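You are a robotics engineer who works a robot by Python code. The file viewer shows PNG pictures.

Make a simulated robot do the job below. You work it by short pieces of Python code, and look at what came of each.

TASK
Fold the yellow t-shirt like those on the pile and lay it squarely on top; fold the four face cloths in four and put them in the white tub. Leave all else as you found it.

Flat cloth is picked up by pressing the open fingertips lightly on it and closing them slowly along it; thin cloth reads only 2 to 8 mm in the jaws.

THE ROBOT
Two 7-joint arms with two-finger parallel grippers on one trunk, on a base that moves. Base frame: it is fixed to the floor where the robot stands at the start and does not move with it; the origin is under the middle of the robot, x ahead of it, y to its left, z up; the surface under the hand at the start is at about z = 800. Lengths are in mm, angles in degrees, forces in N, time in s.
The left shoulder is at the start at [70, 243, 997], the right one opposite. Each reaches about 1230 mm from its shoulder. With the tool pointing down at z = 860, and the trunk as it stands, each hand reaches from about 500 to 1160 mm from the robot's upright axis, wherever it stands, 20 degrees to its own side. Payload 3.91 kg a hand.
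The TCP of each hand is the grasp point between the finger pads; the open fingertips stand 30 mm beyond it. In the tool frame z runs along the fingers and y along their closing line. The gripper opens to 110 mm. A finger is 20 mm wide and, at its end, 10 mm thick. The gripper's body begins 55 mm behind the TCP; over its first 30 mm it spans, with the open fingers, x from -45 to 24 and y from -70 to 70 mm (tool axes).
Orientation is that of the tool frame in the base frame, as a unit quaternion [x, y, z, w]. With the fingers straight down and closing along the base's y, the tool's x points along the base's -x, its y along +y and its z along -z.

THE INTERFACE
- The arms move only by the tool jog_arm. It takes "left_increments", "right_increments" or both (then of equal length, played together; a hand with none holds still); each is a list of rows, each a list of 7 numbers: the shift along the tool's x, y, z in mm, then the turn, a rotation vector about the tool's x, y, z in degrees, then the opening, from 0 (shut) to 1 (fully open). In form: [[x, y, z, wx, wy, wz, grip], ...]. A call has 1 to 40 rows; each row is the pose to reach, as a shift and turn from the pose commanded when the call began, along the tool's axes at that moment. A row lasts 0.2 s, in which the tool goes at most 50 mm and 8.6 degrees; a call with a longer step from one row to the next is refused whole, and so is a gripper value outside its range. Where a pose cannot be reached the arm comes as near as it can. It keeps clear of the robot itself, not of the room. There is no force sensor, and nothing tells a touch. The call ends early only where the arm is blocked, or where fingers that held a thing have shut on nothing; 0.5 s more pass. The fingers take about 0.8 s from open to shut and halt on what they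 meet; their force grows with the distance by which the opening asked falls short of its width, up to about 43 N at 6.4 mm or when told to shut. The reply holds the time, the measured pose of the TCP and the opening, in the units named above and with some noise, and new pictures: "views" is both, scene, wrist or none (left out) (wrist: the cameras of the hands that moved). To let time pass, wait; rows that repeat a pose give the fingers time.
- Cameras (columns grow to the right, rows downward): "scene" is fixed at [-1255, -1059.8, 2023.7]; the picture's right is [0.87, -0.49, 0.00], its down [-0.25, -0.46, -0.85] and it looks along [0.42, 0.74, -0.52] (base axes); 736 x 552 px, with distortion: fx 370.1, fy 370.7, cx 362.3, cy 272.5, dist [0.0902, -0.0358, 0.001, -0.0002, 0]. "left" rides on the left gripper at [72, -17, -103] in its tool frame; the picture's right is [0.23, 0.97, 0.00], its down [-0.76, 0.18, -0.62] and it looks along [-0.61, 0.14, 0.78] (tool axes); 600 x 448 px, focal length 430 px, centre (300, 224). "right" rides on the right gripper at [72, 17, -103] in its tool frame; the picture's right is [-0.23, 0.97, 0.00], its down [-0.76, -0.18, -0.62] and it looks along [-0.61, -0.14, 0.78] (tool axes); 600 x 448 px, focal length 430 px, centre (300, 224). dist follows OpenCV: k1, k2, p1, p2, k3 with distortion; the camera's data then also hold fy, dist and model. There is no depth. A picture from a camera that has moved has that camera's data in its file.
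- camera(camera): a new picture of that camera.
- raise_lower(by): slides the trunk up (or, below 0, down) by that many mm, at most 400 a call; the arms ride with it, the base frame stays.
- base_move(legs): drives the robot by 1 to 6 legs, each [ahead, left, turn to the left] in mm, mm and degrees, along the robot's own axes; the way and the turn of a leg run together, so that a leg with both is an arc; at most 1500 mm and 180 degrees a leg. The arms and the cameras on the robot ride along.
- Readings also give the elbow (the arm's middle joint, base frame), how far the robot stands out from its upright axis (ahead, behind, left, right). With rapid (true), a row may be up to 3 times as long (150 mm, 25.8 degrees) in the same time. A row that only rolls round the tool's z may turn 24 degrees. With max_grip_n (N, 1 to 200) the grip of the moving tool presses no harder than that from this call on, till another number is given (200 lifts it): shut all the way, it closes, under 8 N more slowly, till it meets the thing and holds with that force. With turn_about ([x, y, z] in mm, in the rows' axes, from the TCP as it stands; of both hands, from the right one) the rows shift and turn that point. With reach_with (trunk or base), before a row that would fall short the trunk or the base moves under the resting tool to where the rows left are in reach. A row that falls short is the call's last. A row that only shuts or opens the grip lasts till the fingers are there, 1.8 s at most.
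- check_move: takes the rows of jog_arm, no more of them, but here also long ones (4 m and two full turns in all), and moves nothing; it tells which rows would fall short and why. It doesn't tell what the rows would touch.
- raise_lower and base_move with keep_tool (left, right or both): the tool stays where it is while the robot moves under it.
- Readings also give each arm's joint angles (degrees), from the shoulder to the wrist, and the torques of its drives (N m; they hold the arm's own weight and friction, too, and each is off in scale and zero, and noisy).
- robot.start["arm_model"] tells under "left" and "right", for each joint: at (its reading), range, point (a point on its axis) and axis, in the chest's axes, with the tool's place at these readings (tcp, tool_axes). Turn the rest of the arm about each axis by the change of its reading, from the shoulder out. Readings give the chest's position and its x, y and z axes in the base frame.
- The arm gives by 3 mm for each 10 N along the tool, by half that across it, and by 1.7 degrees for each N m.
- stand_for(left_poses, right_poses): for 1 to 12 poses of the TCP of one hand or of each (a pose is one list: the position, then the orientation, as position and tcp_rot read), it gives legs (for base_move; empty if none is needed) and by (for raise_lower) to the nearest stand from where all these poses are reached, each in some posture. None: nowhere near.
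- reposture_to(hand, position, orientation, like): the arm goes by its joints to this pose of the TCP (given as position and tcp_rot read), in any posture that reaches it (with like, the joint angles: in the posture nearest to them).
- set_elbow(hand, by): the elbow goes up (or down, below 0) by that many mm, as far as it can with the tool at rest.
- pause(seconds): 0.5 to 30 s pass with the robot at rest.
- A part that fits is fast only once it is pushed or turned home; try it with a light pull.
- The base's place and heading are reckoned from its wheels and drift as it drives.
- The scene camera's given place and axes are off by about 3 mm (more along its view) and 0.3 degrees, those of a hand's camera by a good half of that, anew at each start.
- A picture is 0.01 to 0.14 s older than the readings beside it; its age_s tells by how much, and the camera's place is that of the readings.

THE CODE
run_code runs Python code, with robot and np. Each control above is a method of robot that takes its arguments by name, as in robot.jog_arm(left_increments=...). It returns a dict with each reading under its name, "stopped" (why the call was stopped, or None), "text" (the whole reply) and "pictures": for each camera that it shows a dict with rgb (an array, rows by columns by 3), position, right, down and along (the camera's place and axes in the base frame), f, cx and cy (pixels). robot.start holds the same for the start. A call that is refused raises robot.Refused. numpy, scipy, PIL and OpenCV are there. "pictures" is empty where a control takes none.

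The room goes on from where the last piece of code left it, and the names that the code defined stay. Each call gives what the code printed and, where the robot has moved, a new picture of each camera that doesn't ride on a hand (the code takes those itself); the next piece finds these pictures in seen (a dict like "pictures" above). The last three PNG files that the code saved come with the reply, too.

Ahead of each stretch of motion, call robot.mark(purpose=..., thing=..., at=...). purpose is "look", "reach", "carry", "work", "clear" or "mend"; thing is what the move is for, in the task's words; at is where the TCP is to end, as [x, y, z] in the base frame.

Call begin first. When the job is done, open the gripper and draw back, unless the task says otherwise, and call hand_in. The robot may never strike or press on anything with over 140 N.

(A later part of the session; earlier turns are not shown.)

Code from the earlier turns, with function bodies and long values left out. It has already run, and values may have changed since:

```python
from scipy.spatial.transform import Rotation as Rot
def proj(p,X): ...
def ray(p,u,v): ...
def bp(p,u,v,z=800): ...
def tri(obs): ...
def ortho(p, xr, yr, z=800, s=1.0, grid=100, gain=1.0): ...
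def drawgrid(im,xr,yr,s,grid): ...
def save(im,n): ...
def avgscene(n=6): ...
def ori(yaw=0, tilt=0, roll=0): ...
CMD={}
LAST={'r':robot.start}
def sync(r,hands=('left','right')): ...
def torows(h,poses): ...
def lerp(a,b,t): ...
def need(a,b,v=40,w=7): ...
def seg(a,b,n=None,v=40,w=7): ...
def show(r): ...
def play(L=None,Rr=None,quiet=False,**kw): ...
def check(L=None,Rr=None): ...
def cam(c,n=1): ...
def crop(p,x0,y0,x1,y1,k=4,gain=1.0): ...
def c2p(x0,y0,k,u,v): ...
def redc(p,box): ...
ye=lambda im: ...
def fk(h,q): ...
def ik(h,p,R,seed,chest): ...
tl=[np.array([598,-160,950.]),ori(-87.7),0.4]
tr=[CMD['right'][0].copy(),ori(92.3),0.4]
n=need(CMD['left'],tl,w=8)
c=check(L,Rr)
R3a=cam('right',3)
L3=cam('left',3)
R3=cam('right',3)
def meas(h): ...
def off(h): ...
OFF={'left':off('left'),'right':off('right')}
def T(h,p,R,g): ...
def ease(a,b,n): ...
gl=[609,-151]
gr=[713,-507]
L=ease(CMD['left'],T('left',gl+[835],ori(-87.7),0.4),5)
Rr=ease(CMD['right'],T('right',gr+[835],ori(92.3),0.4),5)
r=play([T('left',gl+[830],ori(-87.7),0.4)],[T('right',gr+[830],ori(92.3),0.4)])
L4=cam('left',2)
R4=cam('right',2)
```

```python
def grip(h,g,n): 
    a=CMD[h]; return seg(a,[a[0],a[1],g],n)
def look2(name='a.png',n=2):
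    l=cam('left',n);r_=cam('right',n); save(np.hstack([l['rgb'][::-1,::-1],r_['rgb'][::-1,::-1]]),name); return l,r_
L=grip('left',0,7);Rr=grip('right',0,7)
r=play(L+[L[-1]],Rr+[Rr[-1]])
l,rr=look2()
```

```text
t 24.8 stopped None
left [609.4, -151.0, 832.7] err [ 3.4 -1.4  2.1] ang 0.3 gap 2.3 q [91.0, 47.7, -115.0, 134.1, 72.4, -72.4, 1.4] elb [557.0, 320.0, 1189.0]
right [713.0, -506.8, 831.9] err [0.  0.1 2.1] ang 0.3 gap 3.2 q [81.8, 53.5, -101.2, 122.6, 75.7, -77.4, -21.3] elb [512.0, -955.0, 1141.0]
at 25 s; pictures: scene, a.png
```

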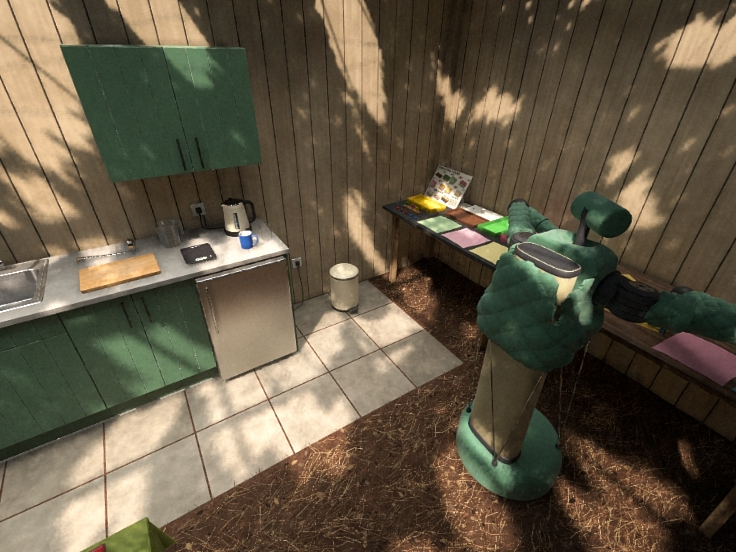

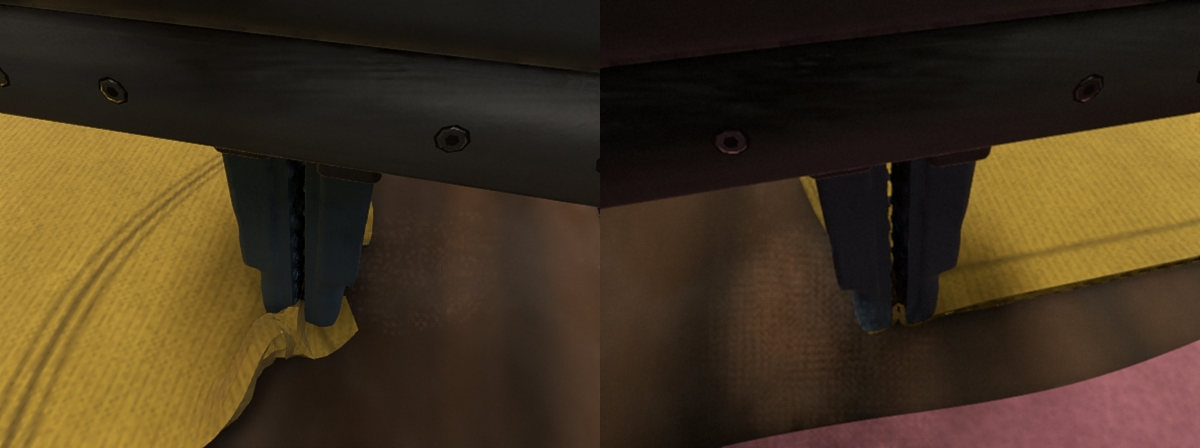

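```python
a=np.hstack([ortho(p,(550,750),(-260,-100),z=803,s=3.5,gain=1.2,grid=20) for p in (L4,l)])
save(a,'a.png')
save(np.hstack([crop(l,220,60,400,200,4,1.3)[::-1,::-1],crop(rr,220,60,400,200,4,1.3)[::-1,::-1]]),'b.png')
```

```text
at 25 s; pictures: a.png, b.png
```

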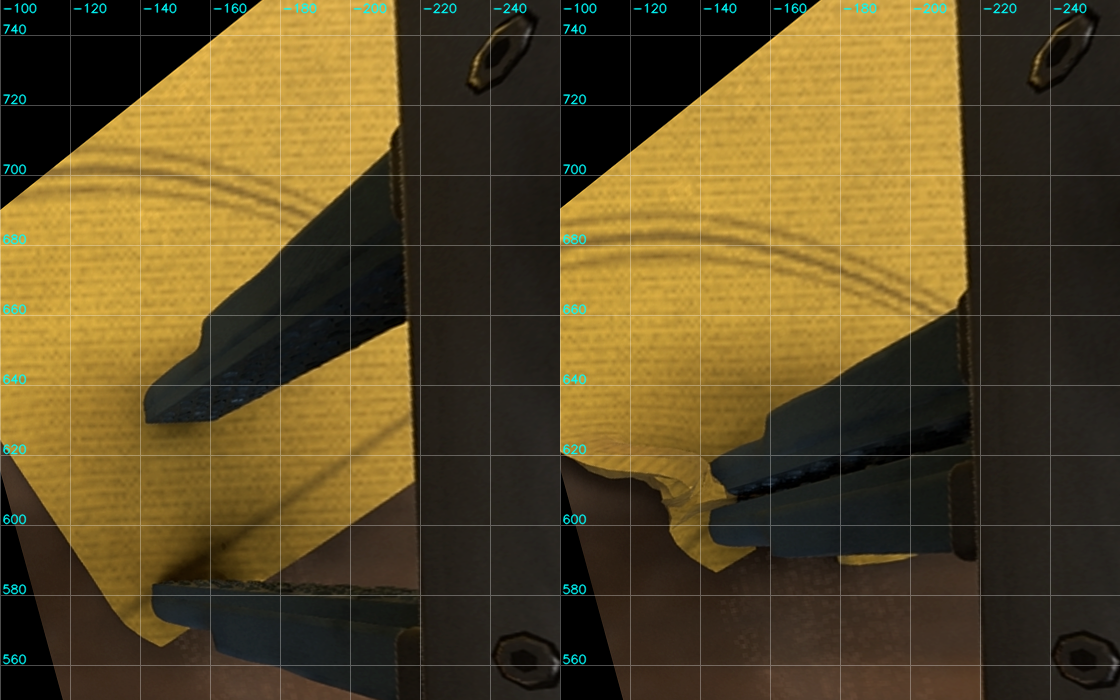

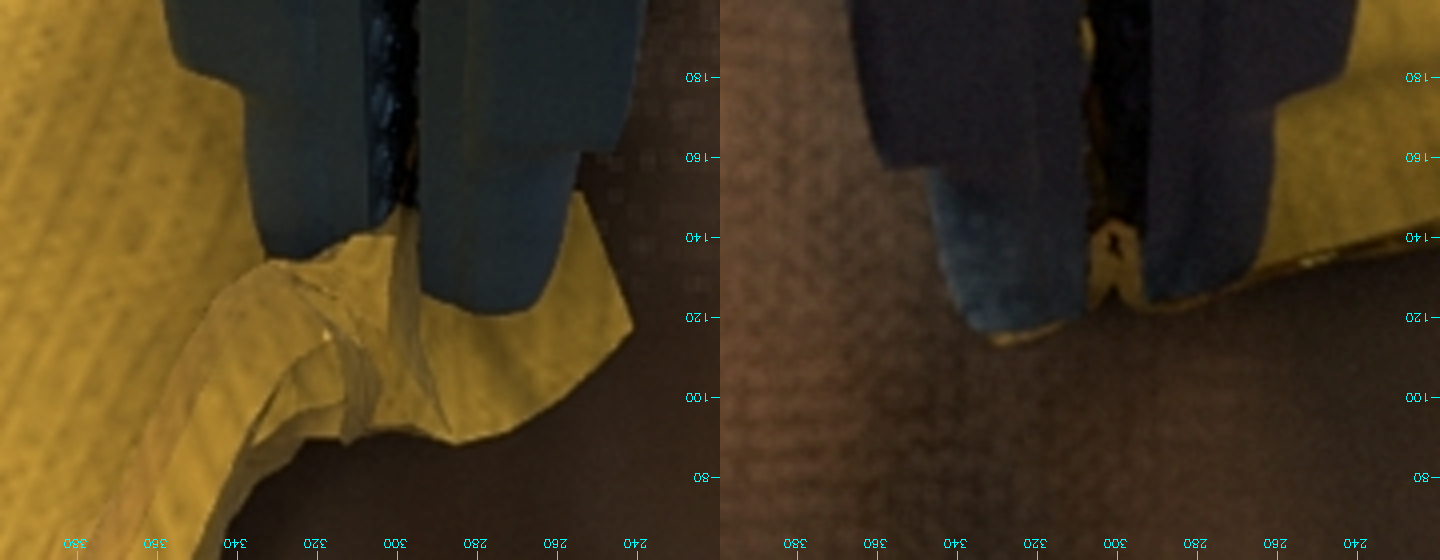

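```python
def tipT(h,tip,R,g): return T(h,np.array(tip,float)-R.apply([0,0,30]),R,g)
def tipnow(h):
    r=LAST['r']; return np.array(r[h+'_position'])+Rot.from_quat(r[h+'_tcp_rot']).apply([0,0,30])
def lean(R,dirxy,deg):
    # the hand leans toward dirxy (the fingers point away from it)
    d=np.array([dirxy[0],dirxy[1],0.]); d/=np.linalg.norm(d)
    return Rot.from_rotvec(np.cross([0,0,1],d)*np.radians(deg))*R
def arc(h,a,b,H,Ra,Rb,n,g=0,rs=0.15):
    out=[]; a=np.array(a,float); b=np.array(b,float)
    for i in range(1,n+1):
        t=i/n; s=(1-np.cos(np.pi*t))/2
        p=a*(1-s)+b*s; p[2]+=H*np.sin(np.pi*t)
        u=np.clip((t-rs)/(0.9-rs),0,1)
        out.append(tipT(h,p,Ra*Rot.from_rotvec((Ra.inv()*Rb).as_rotvec()*u),g))
    return out
ew=np.array([0.999,0.040])
n=14
L=arc('left',[609,-151,802.5],[848,-141.5,822],78,ori(-87.7),lean(ori(-87.7),ew,38),n)
Rr=arc('right',[713,-507,802],[778,-504.5,821],24,ori(92.3),lean(ori(92.3),ew,38),n)
c=check(L,Rr)
if 'every row is in reach' in c:
    robot.mark(purpose='work',thing='yellow t-shirt, fold the near side in',at=list(L[-1][0]))
    r=play(L,Rr); l,rr=look2()
```

```text
every row is in reach
t 28.2 stopped None
left [866.5, -140.4, 846.2] err [ 3. -1. -0.] ang 0.4 gap 2.3 q [87.5, 32.7, -107.5, 82.7, 119.2, -94.9, -41.1] elb [641.0, 205.0, 1168.0]
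right [795.3, -503.7, 844.7] err [-1.2 -0.   0.3] ang 0.2 gap 3.0 q [82.0, 41.2, -99.8, 94.6, 111.5, -99.2, -38.9] elb [592.0, -871.0, 1134.0]
at 28 s; pictures: scene, a.png
```

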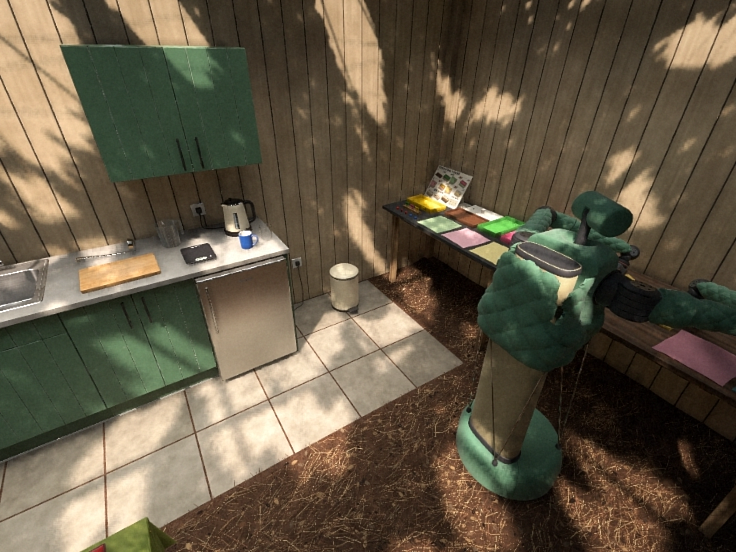

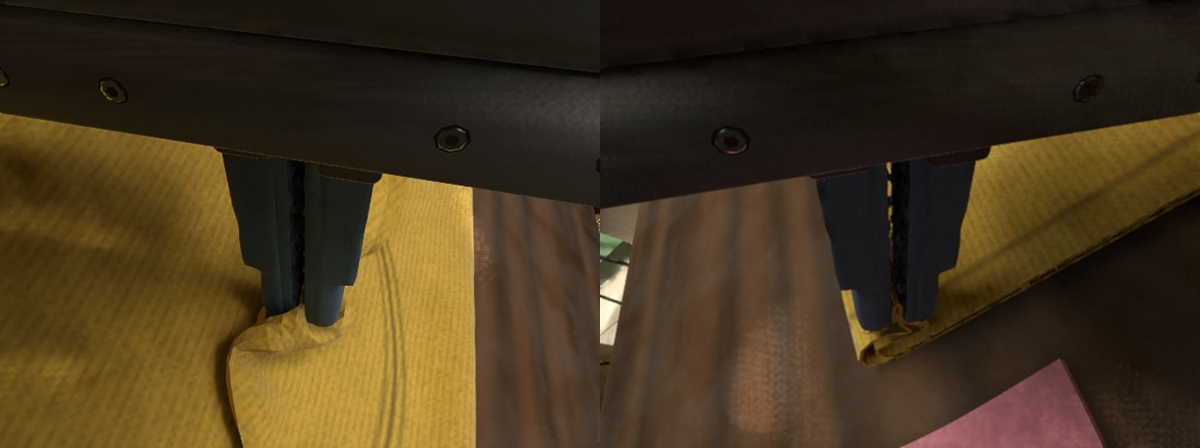

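```python
save(np.hstack([ortho(l,(680,900),(-300,-80),z=807,s=3,gain=1.2,grid=20),ortho(rr,(680,900),(-580,-360),z=807,s=3,gain=1.2,grid=20)]),'a.png')
save(np.hstack([crop(l,220,20,400,200,4,1.3)[::-1,::-1],crop(rr,220,20,400,200,4,1.3)[::-1,::-1]]),'b.png')
print(tipnow('left'),tipnow('right'))
```

```text
[ 848.19807734 -141.26510584  822.44518535] [ 776.93247192 -504.48576955  820.99311327]
at 28 s; pictures: a.png, b.png
```

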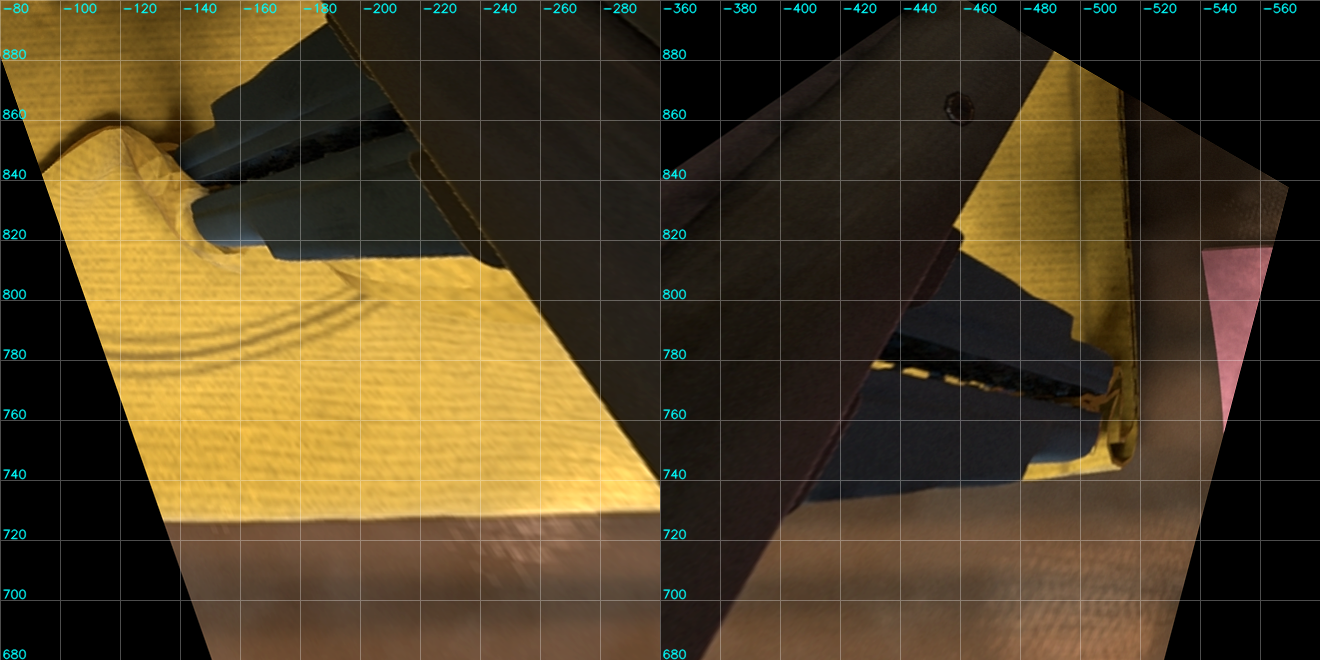

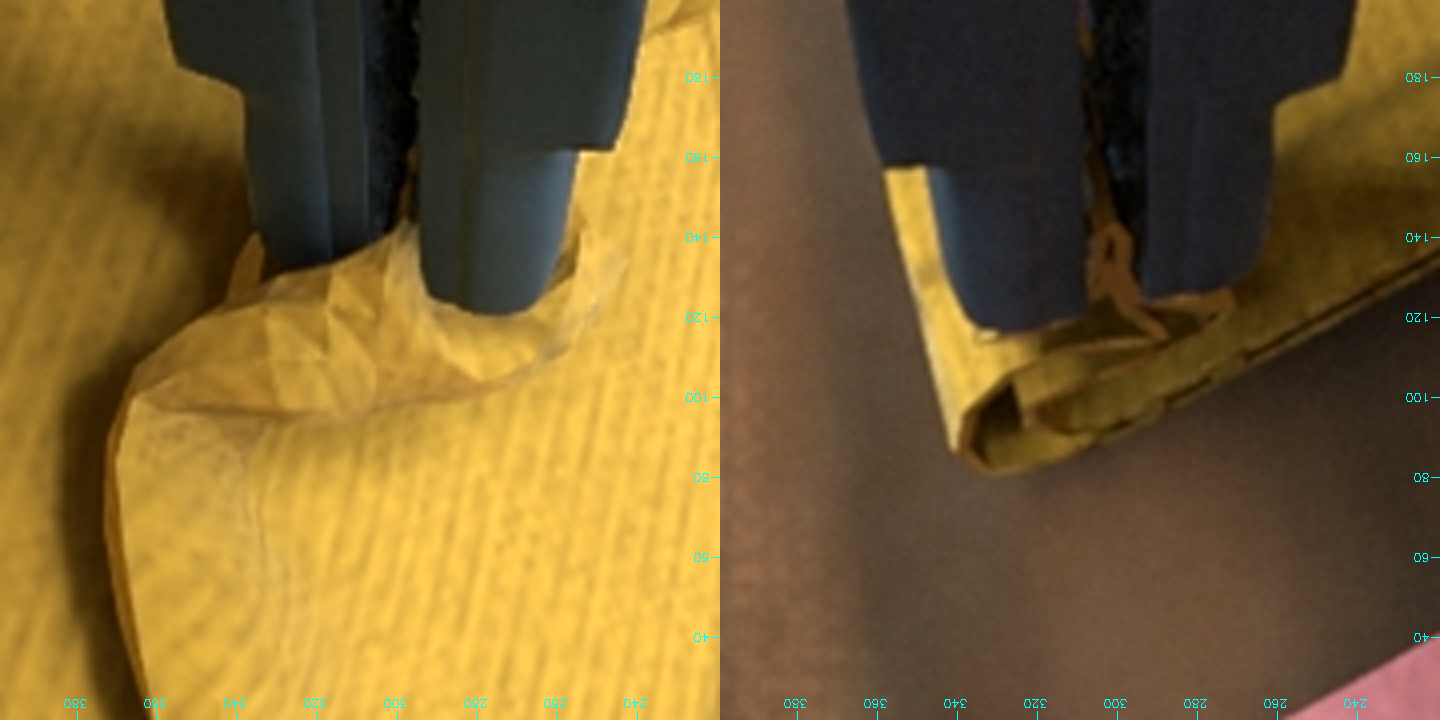

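```python
def release(h,d,g=0.3,n=3,up=8):
    p,R,_=CMD[h]; y=R.apply([0,1,0]); y=y*np.sign(y[2]) if abs(y[2])>0.1 else y*0
    return seg(CMD[h],[p+y*up,R,g],n)
robot.mark(purpose='clear',thing='yellow t-shirt',at=[890,-100,1010])
L=release('left',ew);Rr=release('right',ew)
L+=[L[-1]];Rr+=[Rr[-1]]
for P_,h in ((L,'left'),(Rr,'right')):
    p,R,g=P_[-1]; P_+=seg(P_[-1],[p+[30,1,25],R,g],2)
L+=seg(L[-1],T('left',[890,-80,1030],ori(-87.7),0.4),6); Rr+=seg(Rr[-1],T('right',[870,-530,1030],ori(92.3),0.4),6)
r=play(L,Rr); l,rr=look2()
save(np.hstack([ortho(l,(650,1150),(-450,-20),z=806,s=1.7,gain=1.2,grid=50),ortho(rr,(650,1150),(-580,-150),z=806,s=1.7,gain=1.2,grid=50)]),'b.png')
```

```text
t 32.0 stopped None
left [890.1, -79.0, 1030.2] err [ 3.1 -0.4 -0.4] ang 0.2 gap 42.4 q [103.9, 45.8, -105.3, 102.3, 98.0, -82.5, -32.7] elb [562.0, 306.0, 1285.0]
right [869.3, -530.0, 1029.9] err [-0.7 -0.1  0.1] ang 0.2 gap 45.0 q [95.4, 48.8, -93.8, 105.3, 93.1, -88.8, -36.3] elb [549.0, -925.0, 1232.0]
at 32 s; pictures: scene, a.png, b.png
```

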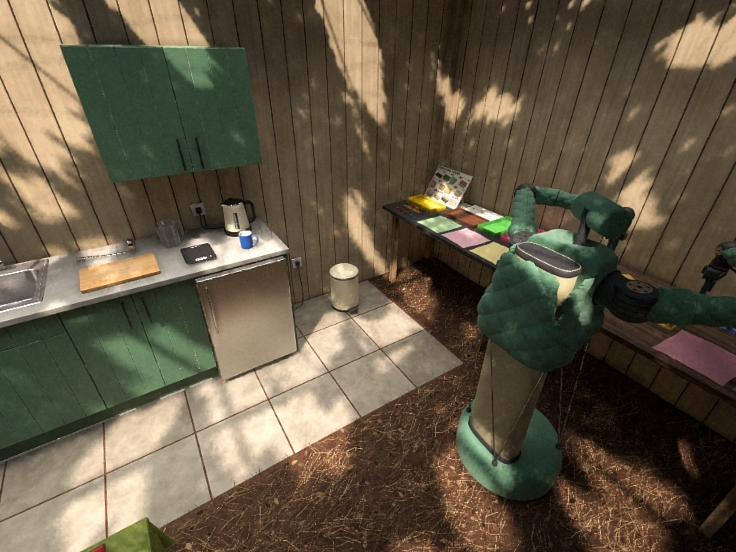

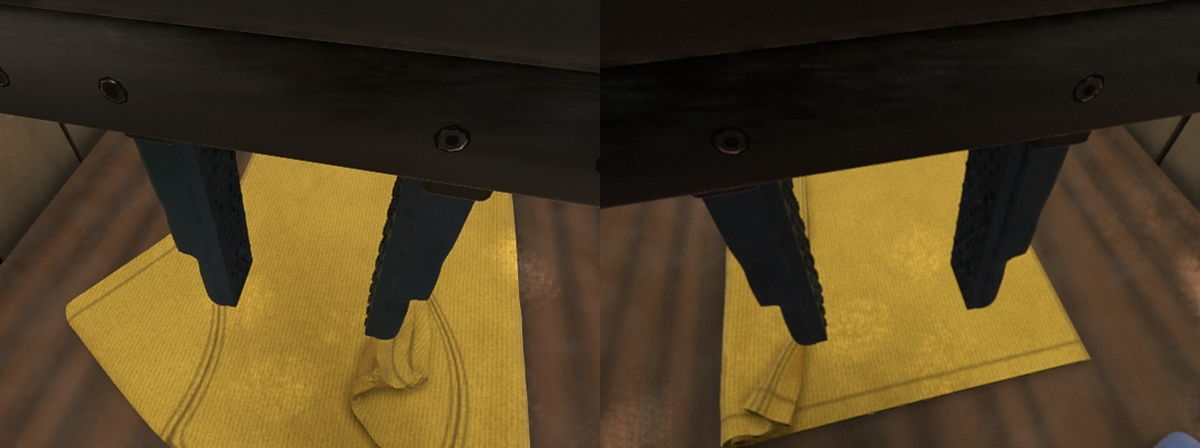

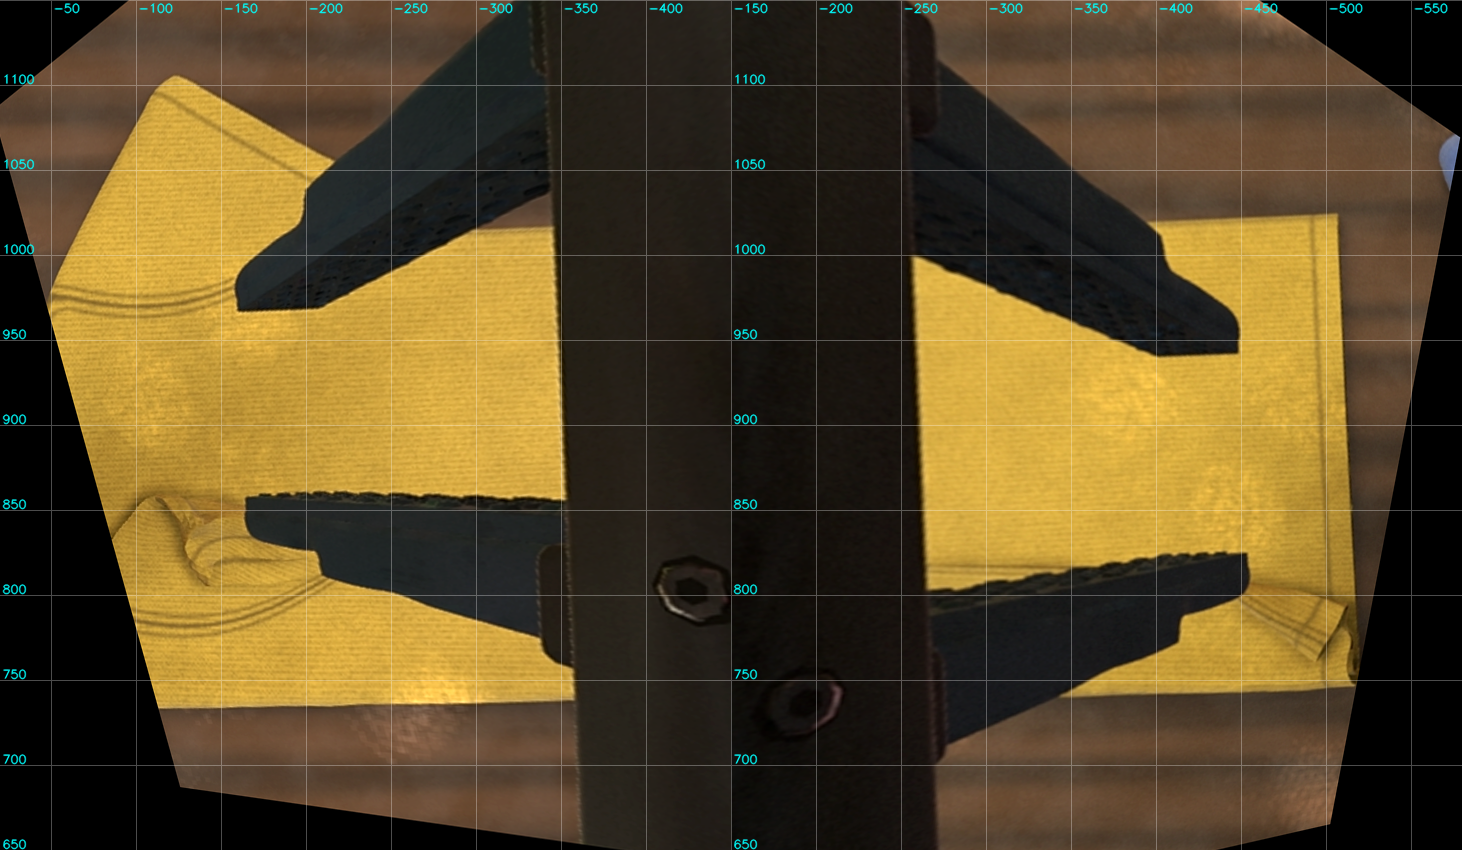

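```python
robot.mark(purpose='reach',thing='yellow t-shirt, far sleeve and hem corner',at=[1084,-128,832])
OFF={'left':off('left'),'right':off('right')}
L=ease(CMD['left'],T('left',[1084,-128,880],ori(-87.7),28/110),8); Rr=ease(CMD['right'],T('right',[1008,-496,880],ori(92.3),27/110),8)
c=check(L,Rr)
r=play(L,Rr); l,rr=look2()
save(np.hstack([ortho(l,(980,1160),(-240,-80),z=803,s=4,gain=1.2,grid=20),ortho(rr,(920,1100),(-540,-380),z=803,s=4,gain=1.2,grid=20)]),'b.png')
```

```text
every row is in reach
t 34.1 stopped None
left [1083.8, -129.0, 880.7] err [ 2.9 -1.4  0.3] ang 0.3 gap 27.7 q [91.4, 26.2, -106.2, 66.2, 97.2, -75.4, -48.5] elb [669.0, 149.0, 1197.0]
right [1008.8, -496.3, 880.6] err [ 0.1 -0.4  0.7] ang 0.4 gap 28.7 q [86.9, 35.4, -97.5, 81.4, 88.4, -79.8, -46.2] elb [627.0, -826.0, 1166.0]
at 34 s; pictures: scene, a.png, b.png
```

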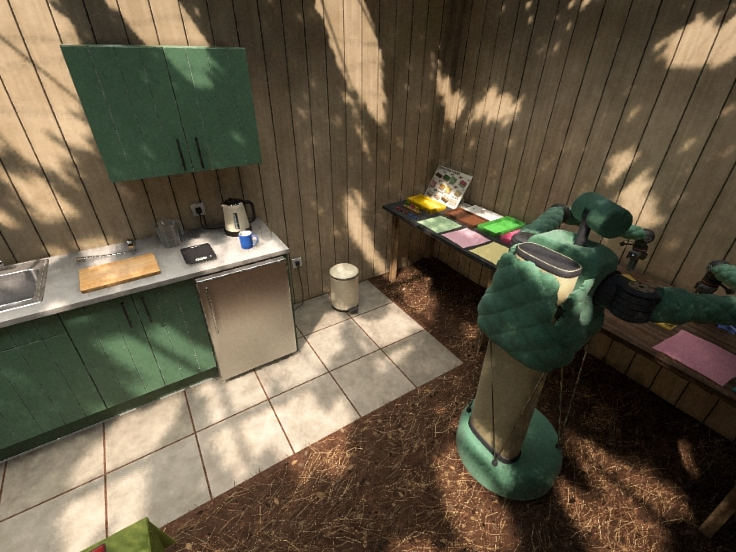

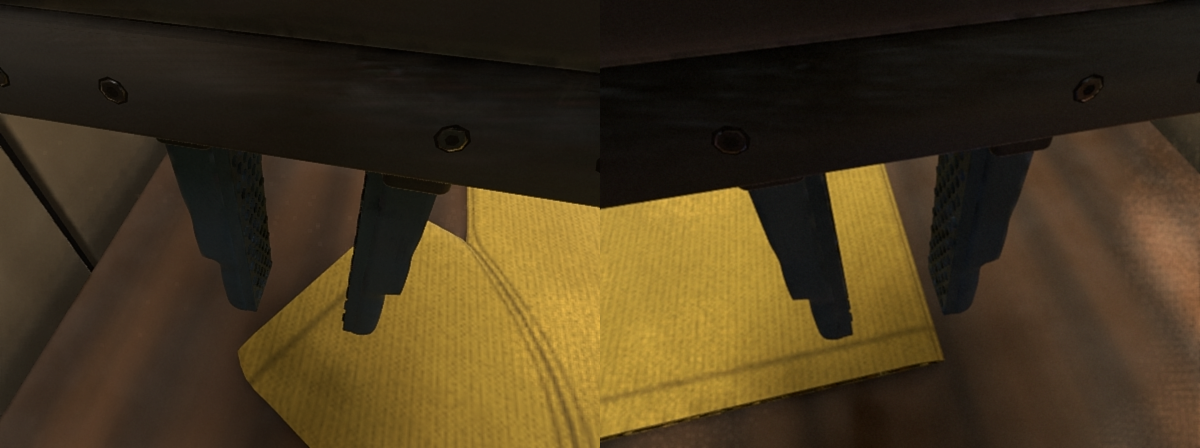

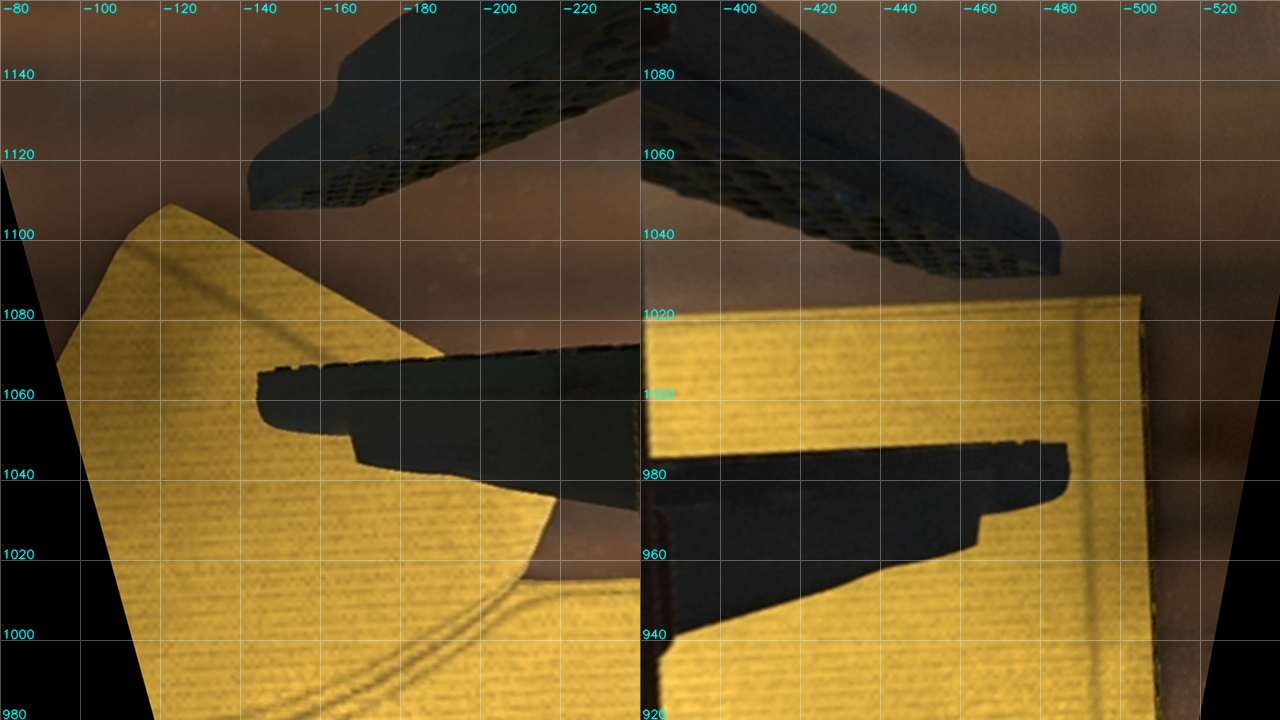

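```python
OFF={'left':off('left'),'right':off('right')}
L=ease(CMD['left'],T('left',[1086,-127,830],ori(-87.7),28/110),4); Rr=ease(CMD['right'],T('right',[1009,-492,830],ori(92.3),27/110),4)
r=play(L,Rr)
l,rr=look2()
```

```text
t 35.5 stopped None
left [1086.7, -126.5, 832.6] err [ 3.6 -0.9  2.9] ang 0.4 gap 27.7 q [88.4, 25.1, -107.0, 63.4, 96.4, -72.7, -49.7] elb [672.0, 140.0, 1171.0]
right [1009.0, -491.9, 831.8] err [ 0.1 -0.3  2.5] ang 0.2 gap 25.8 q [83.6, 34.2, -97.7, 79.4, 86.4, -77.4, -46.6] elb [631.0, -816.0, 1139.0]
at 36 s; pictures: scene, a.png
```

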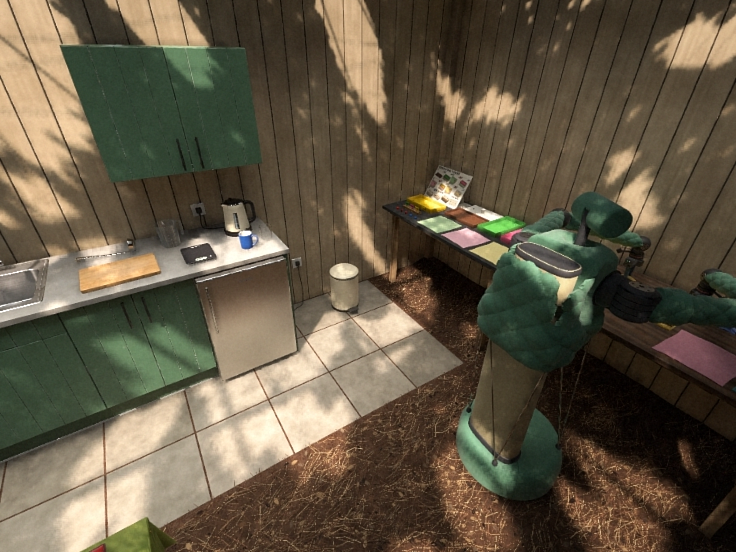

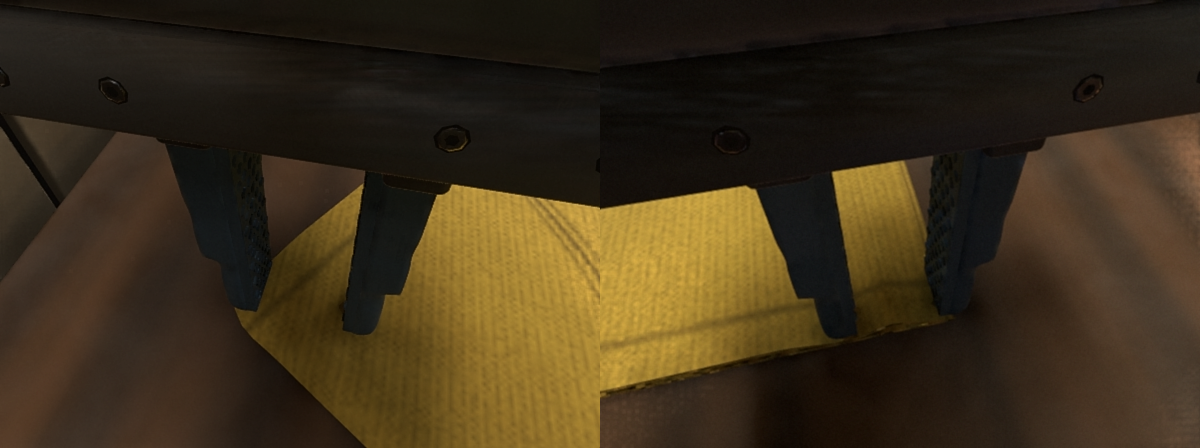

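```python
def pinch(h,inward=None,n=5,frac=1.0):
    p,R,g=CMD[h]; d=np.zeros(3)
    if inward is not None:
        d[:2]=np.array(inward)/np.linalg.norm(inward)*(g*110-3)/2*frac
    s=seg(CMD[h],[p+d,R,0],n); return s+[s[-1]]
r=play(pinch('left',-ew),pinch('right',-ew))
l,rr=look2()
save(np.hstack([crop(l,220,20,400,200,4,1.3)[::-1,::-1],crop(rr,220,20,400,200,4,1.3)[::-1,::-1]]),'b.png')
```

```text
t 37.0 stopped None
left [1074.7, -127.5, 832.6] err [ 4.1 -1.4  2.9] ang 0.2 gap 0.8 q [88.6, 26.1, -107.0, 66.1, 95.8, -72.8, -48.0] elb [669.0, 149.0, 1173.0]
right [997.9, -491.5, 831.8] err [1.  0.6 2.5] ang 0.4 gap 3.4 q [83.5, 35.1, -97.7, 81.5, 85.9, -77.4, -45.5] elb [626.0, -823.0, 1139.0]
at 37 s; pictures: scene, a.png, b.png
```

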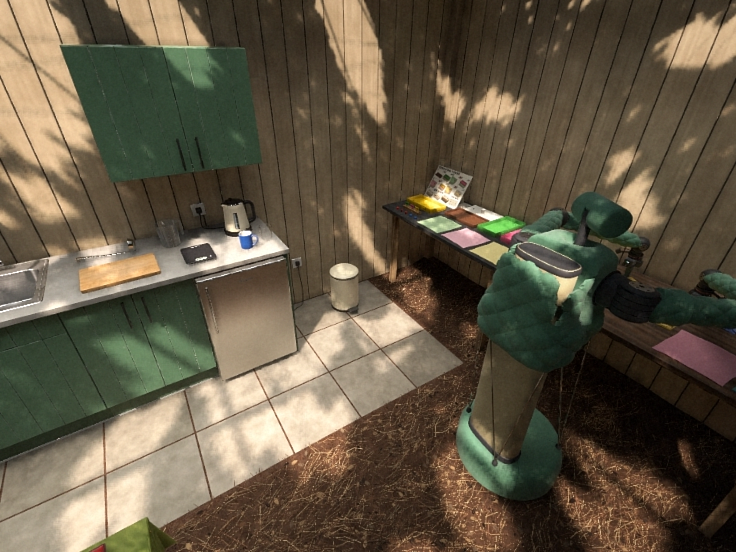

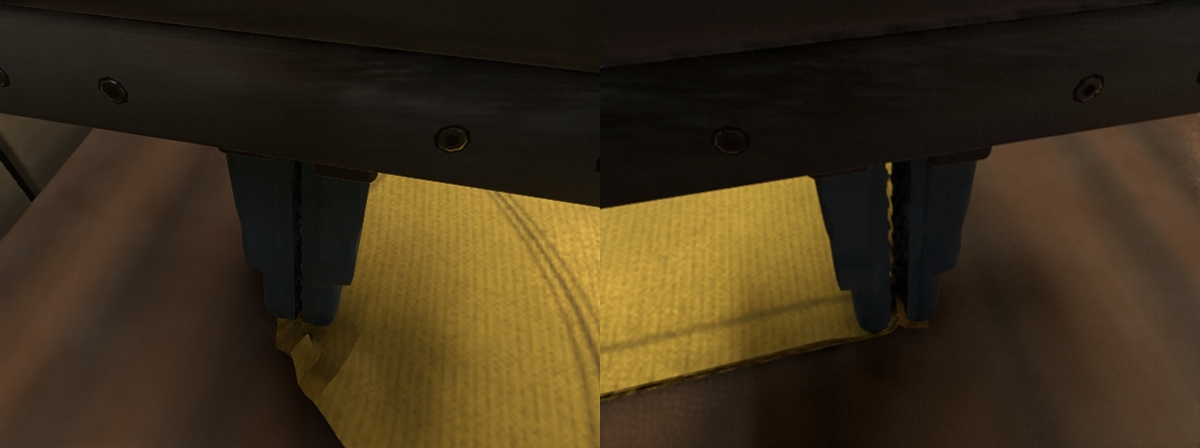

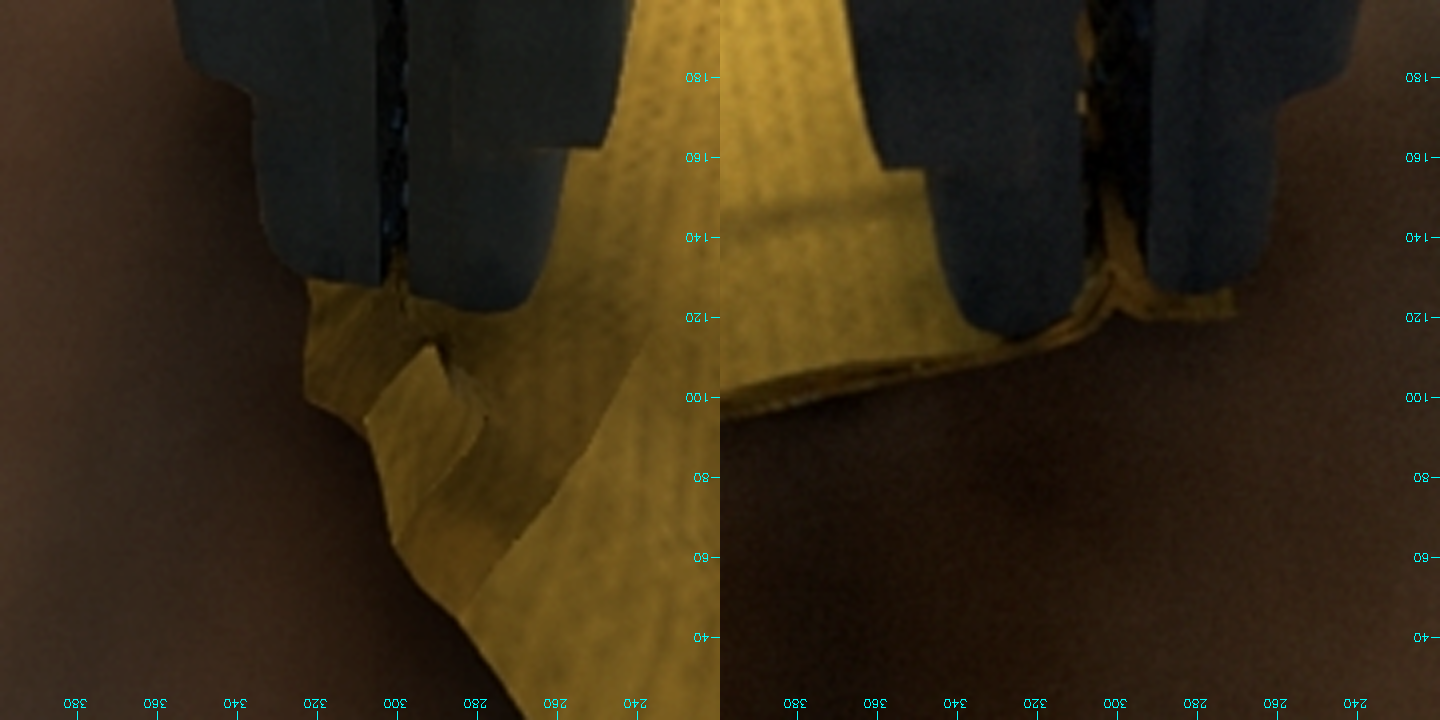

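```python
n=15
AL=arc('left',[1074,-127.5,802.5],[792,-139,827],92,ori(-87.7),lean(ori(-87.7),-ew,38),n)
AR=arc('right',[997.5,-491.5,802],[893,-496,821],34,ori(92.3),lean(ori(92.3),-ew,38),n)
c=check(AL,AR)
robot.mark(purpose='work',thing='yellow t-shirt, fold the far side in',at=list(AL[-1][0]))
r=play(AL[:4],AR[:4]); l,rr=look2()
```

```text
every row is in reach
t 39.0 stopped None
left [1023.7, -129.5, 905.6] err [ 2.3 -1.4  1.1] ang 0.4 gap 0.4 q [94.5, 33.0, -107.1, 82.4, 90.6, -71.6, -37.8] elb [640.0, 208.0, 1223.0]
right [976.3, -492.5, 861.0] err [-0.7 -0.5  1.4] ang 0.2 gap 3.4 q [85.6, 38.8, -98.2, 89.6, 81.5, -74.7, -40.1] elb [609.0, -852.0, 1158.0]
at 39 s; pictures: scene, a.png
```

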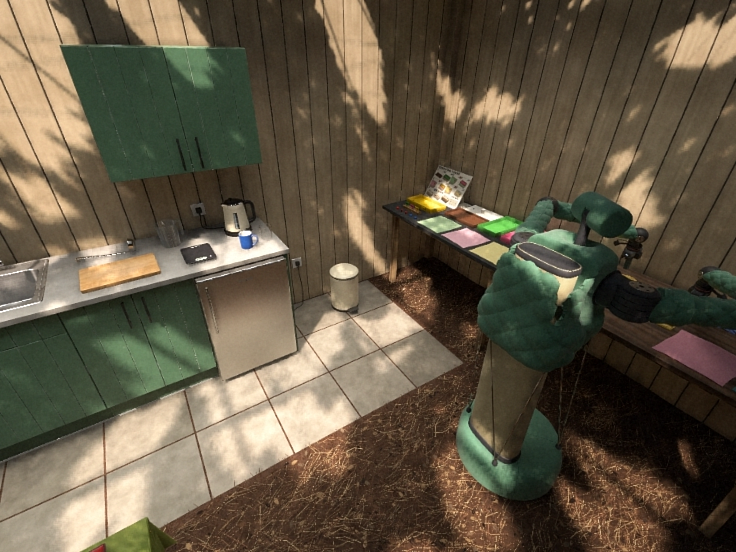

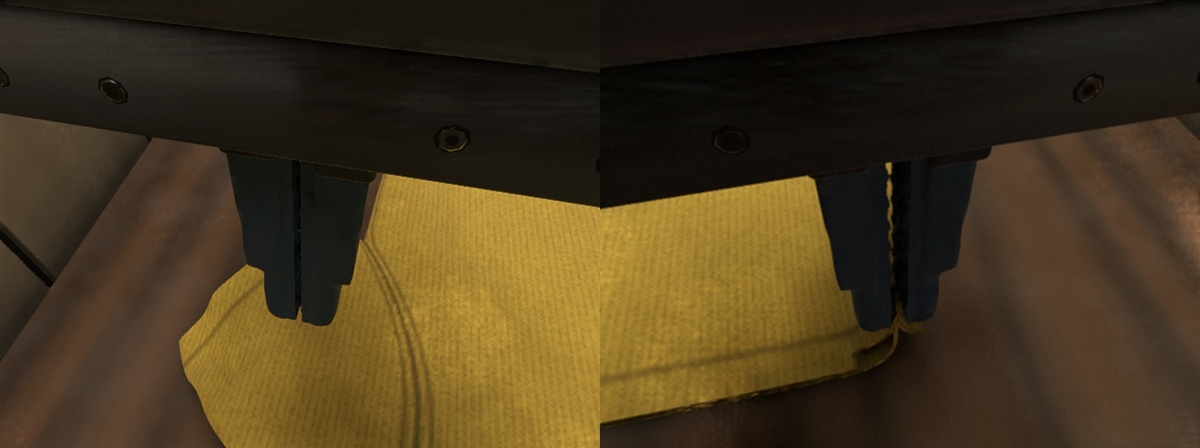

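```python
save(ortho(l,(940,1160),(-260,-60),z=803,s=4,gain=1.2,grid=20),'b.png')
```

```text
at 39 s; pictures: b.png
```

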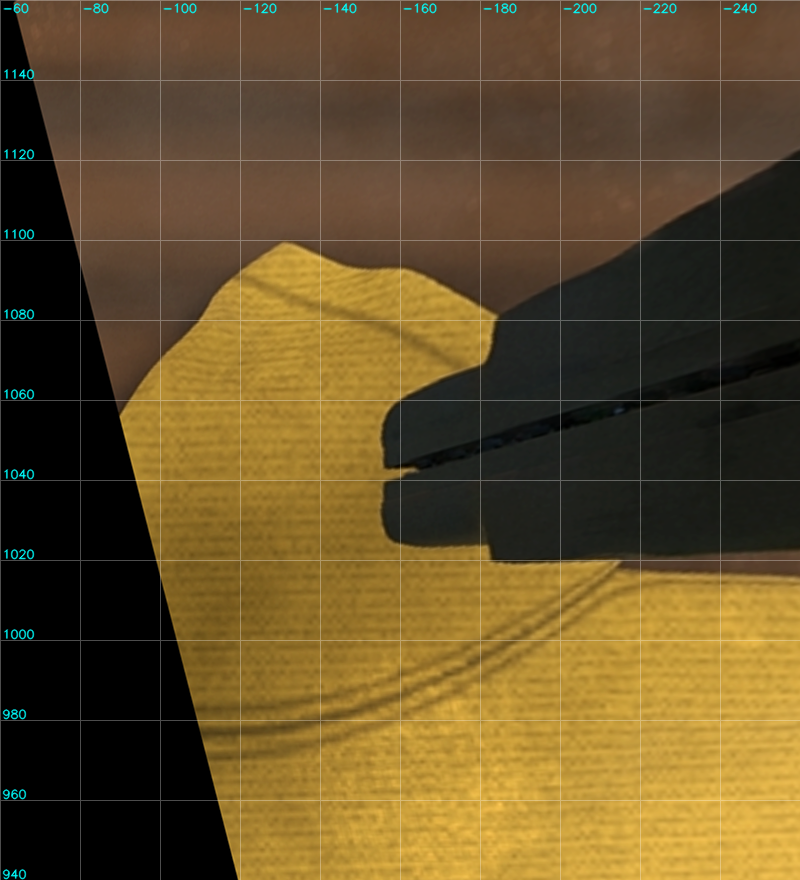

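```python
robot.mark(purpose='mend',thing='yellow t-shirt, far sleeve slipped from the pinch',at=[1072,-133,832])
L=seg(CMD['left'],T('left',[1072,-133,862],ori(-87.7),40/110),4)
L+=ease(L[-1],T('left',[1072,-133,830],ori(-87.7),40/110),3); L+=[L[-1]]
r=play(L); l0=cam('left',2)
r=play(pinch('left',-ew,n=7,frac=0.8)); l=cam('left',2)
save(np.hstack([l0['rgb'][::-1,::-1],l['rgb'][::-1,::-1]]),'a.png')
```

```text
t 40.9 stopped None
left [1071.3, -133.1, 832.7] err [ 2.2 -1.5  3. ] ang 0.4 gap 40.1 q [88.1, 26.3, -106.1, 66.8, 94.9, -73.0, -47.2] elb [668.0, 150.0, 1171.0]
right [975.6, -492.6, 861.3] err [-1.4 -0.6  1.7] ang 0.2 gap 3.4 q [85.6, 38.8, -98.2, 89.7, 81.4, -74.7, -40.0] elb [609.0, -852.0, 1158.0]
t 42.6 stopped None
left [1056.5, -133.4, 832.7] err [ 2.2 -1.2  3. ] ang 0.3 gap 4.4 q [88.9, 27.5, -107.2, 70.1, 94.8, -72.2, -45.7] elb [664.0, 161.0, 1177.0]
right [975.8, -492.6, 861.1] err [-1.2 -0.6  1.5] ang 0.2 gap 3.4 q [85.6, 38.8, -98.2, 89.7, 81.4, -74.7, -40.0] elb [609.0, -852.0, 1158.0]
at 43 s; pictures: scene, a.png
```

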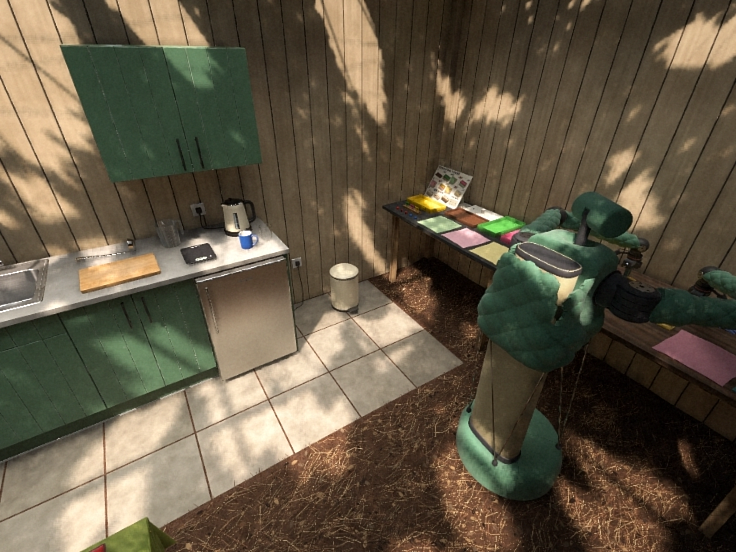

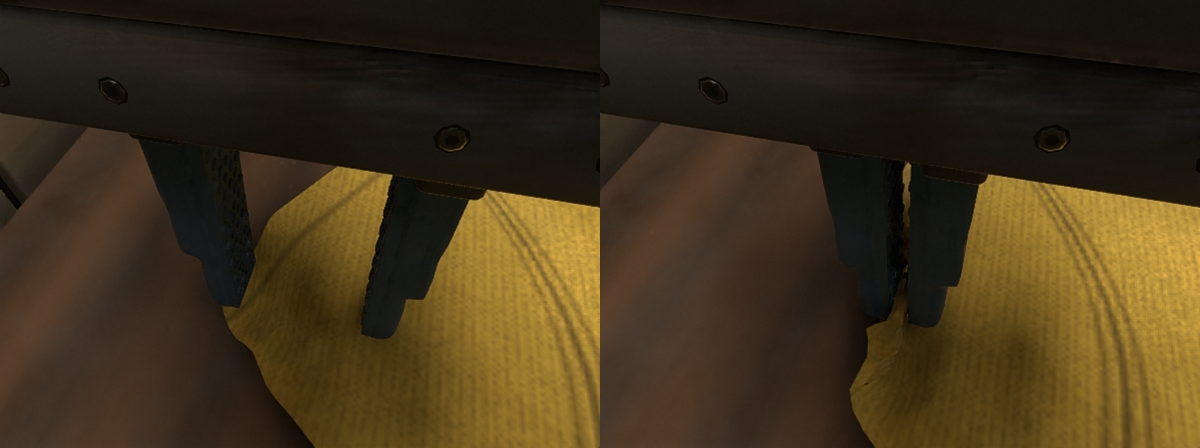

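```python
AL=arc('left',[1056.5,-133.4,802.5],[809,-143,827],82,ori(-87.7),lean(ori(-87.7),-ew,38),n)
AR2=[CMD['right']]*4+AR[4:]
c=check(AL,AR2)
robot.mark(purpose='work',thing='yellow t-shirt, fold the far side in',at=list(AL[-1][0]))
r=play(AL,AR2); l,rr=look2()
save(np.hstack([ortho(l,(760,1000),(-300,-80),z=812,s=3,gain=1.2,grid=20),ortho(rr,(760,1000),(-580,-360),z=810,s=3,gain=1.2,grid=20)]),'b.png')
```

```text
every row is in reach
t 46.7 stopped None
left [790.7, -143.8, 850.0] err [ 3.1 -1.5 -0.3] ang 0.4 gap 4.2 q [92.0, 45.6, -116.7, 125.9, 34.8, -70.5, 9.8] elb [571.0, 306.0, 1195.0]
right [874.5, -497.0, 843.6] err [ 0.1 -0.7 -0.3] ang 0.2 gap 3.4 q [80.6, 50.3, -101.3, 116.0, 37.2, -63.9, -10.7] elb [533.0, -935.1, 1129.0]
at 47 s; pictures: scene, a.png, b.png
```

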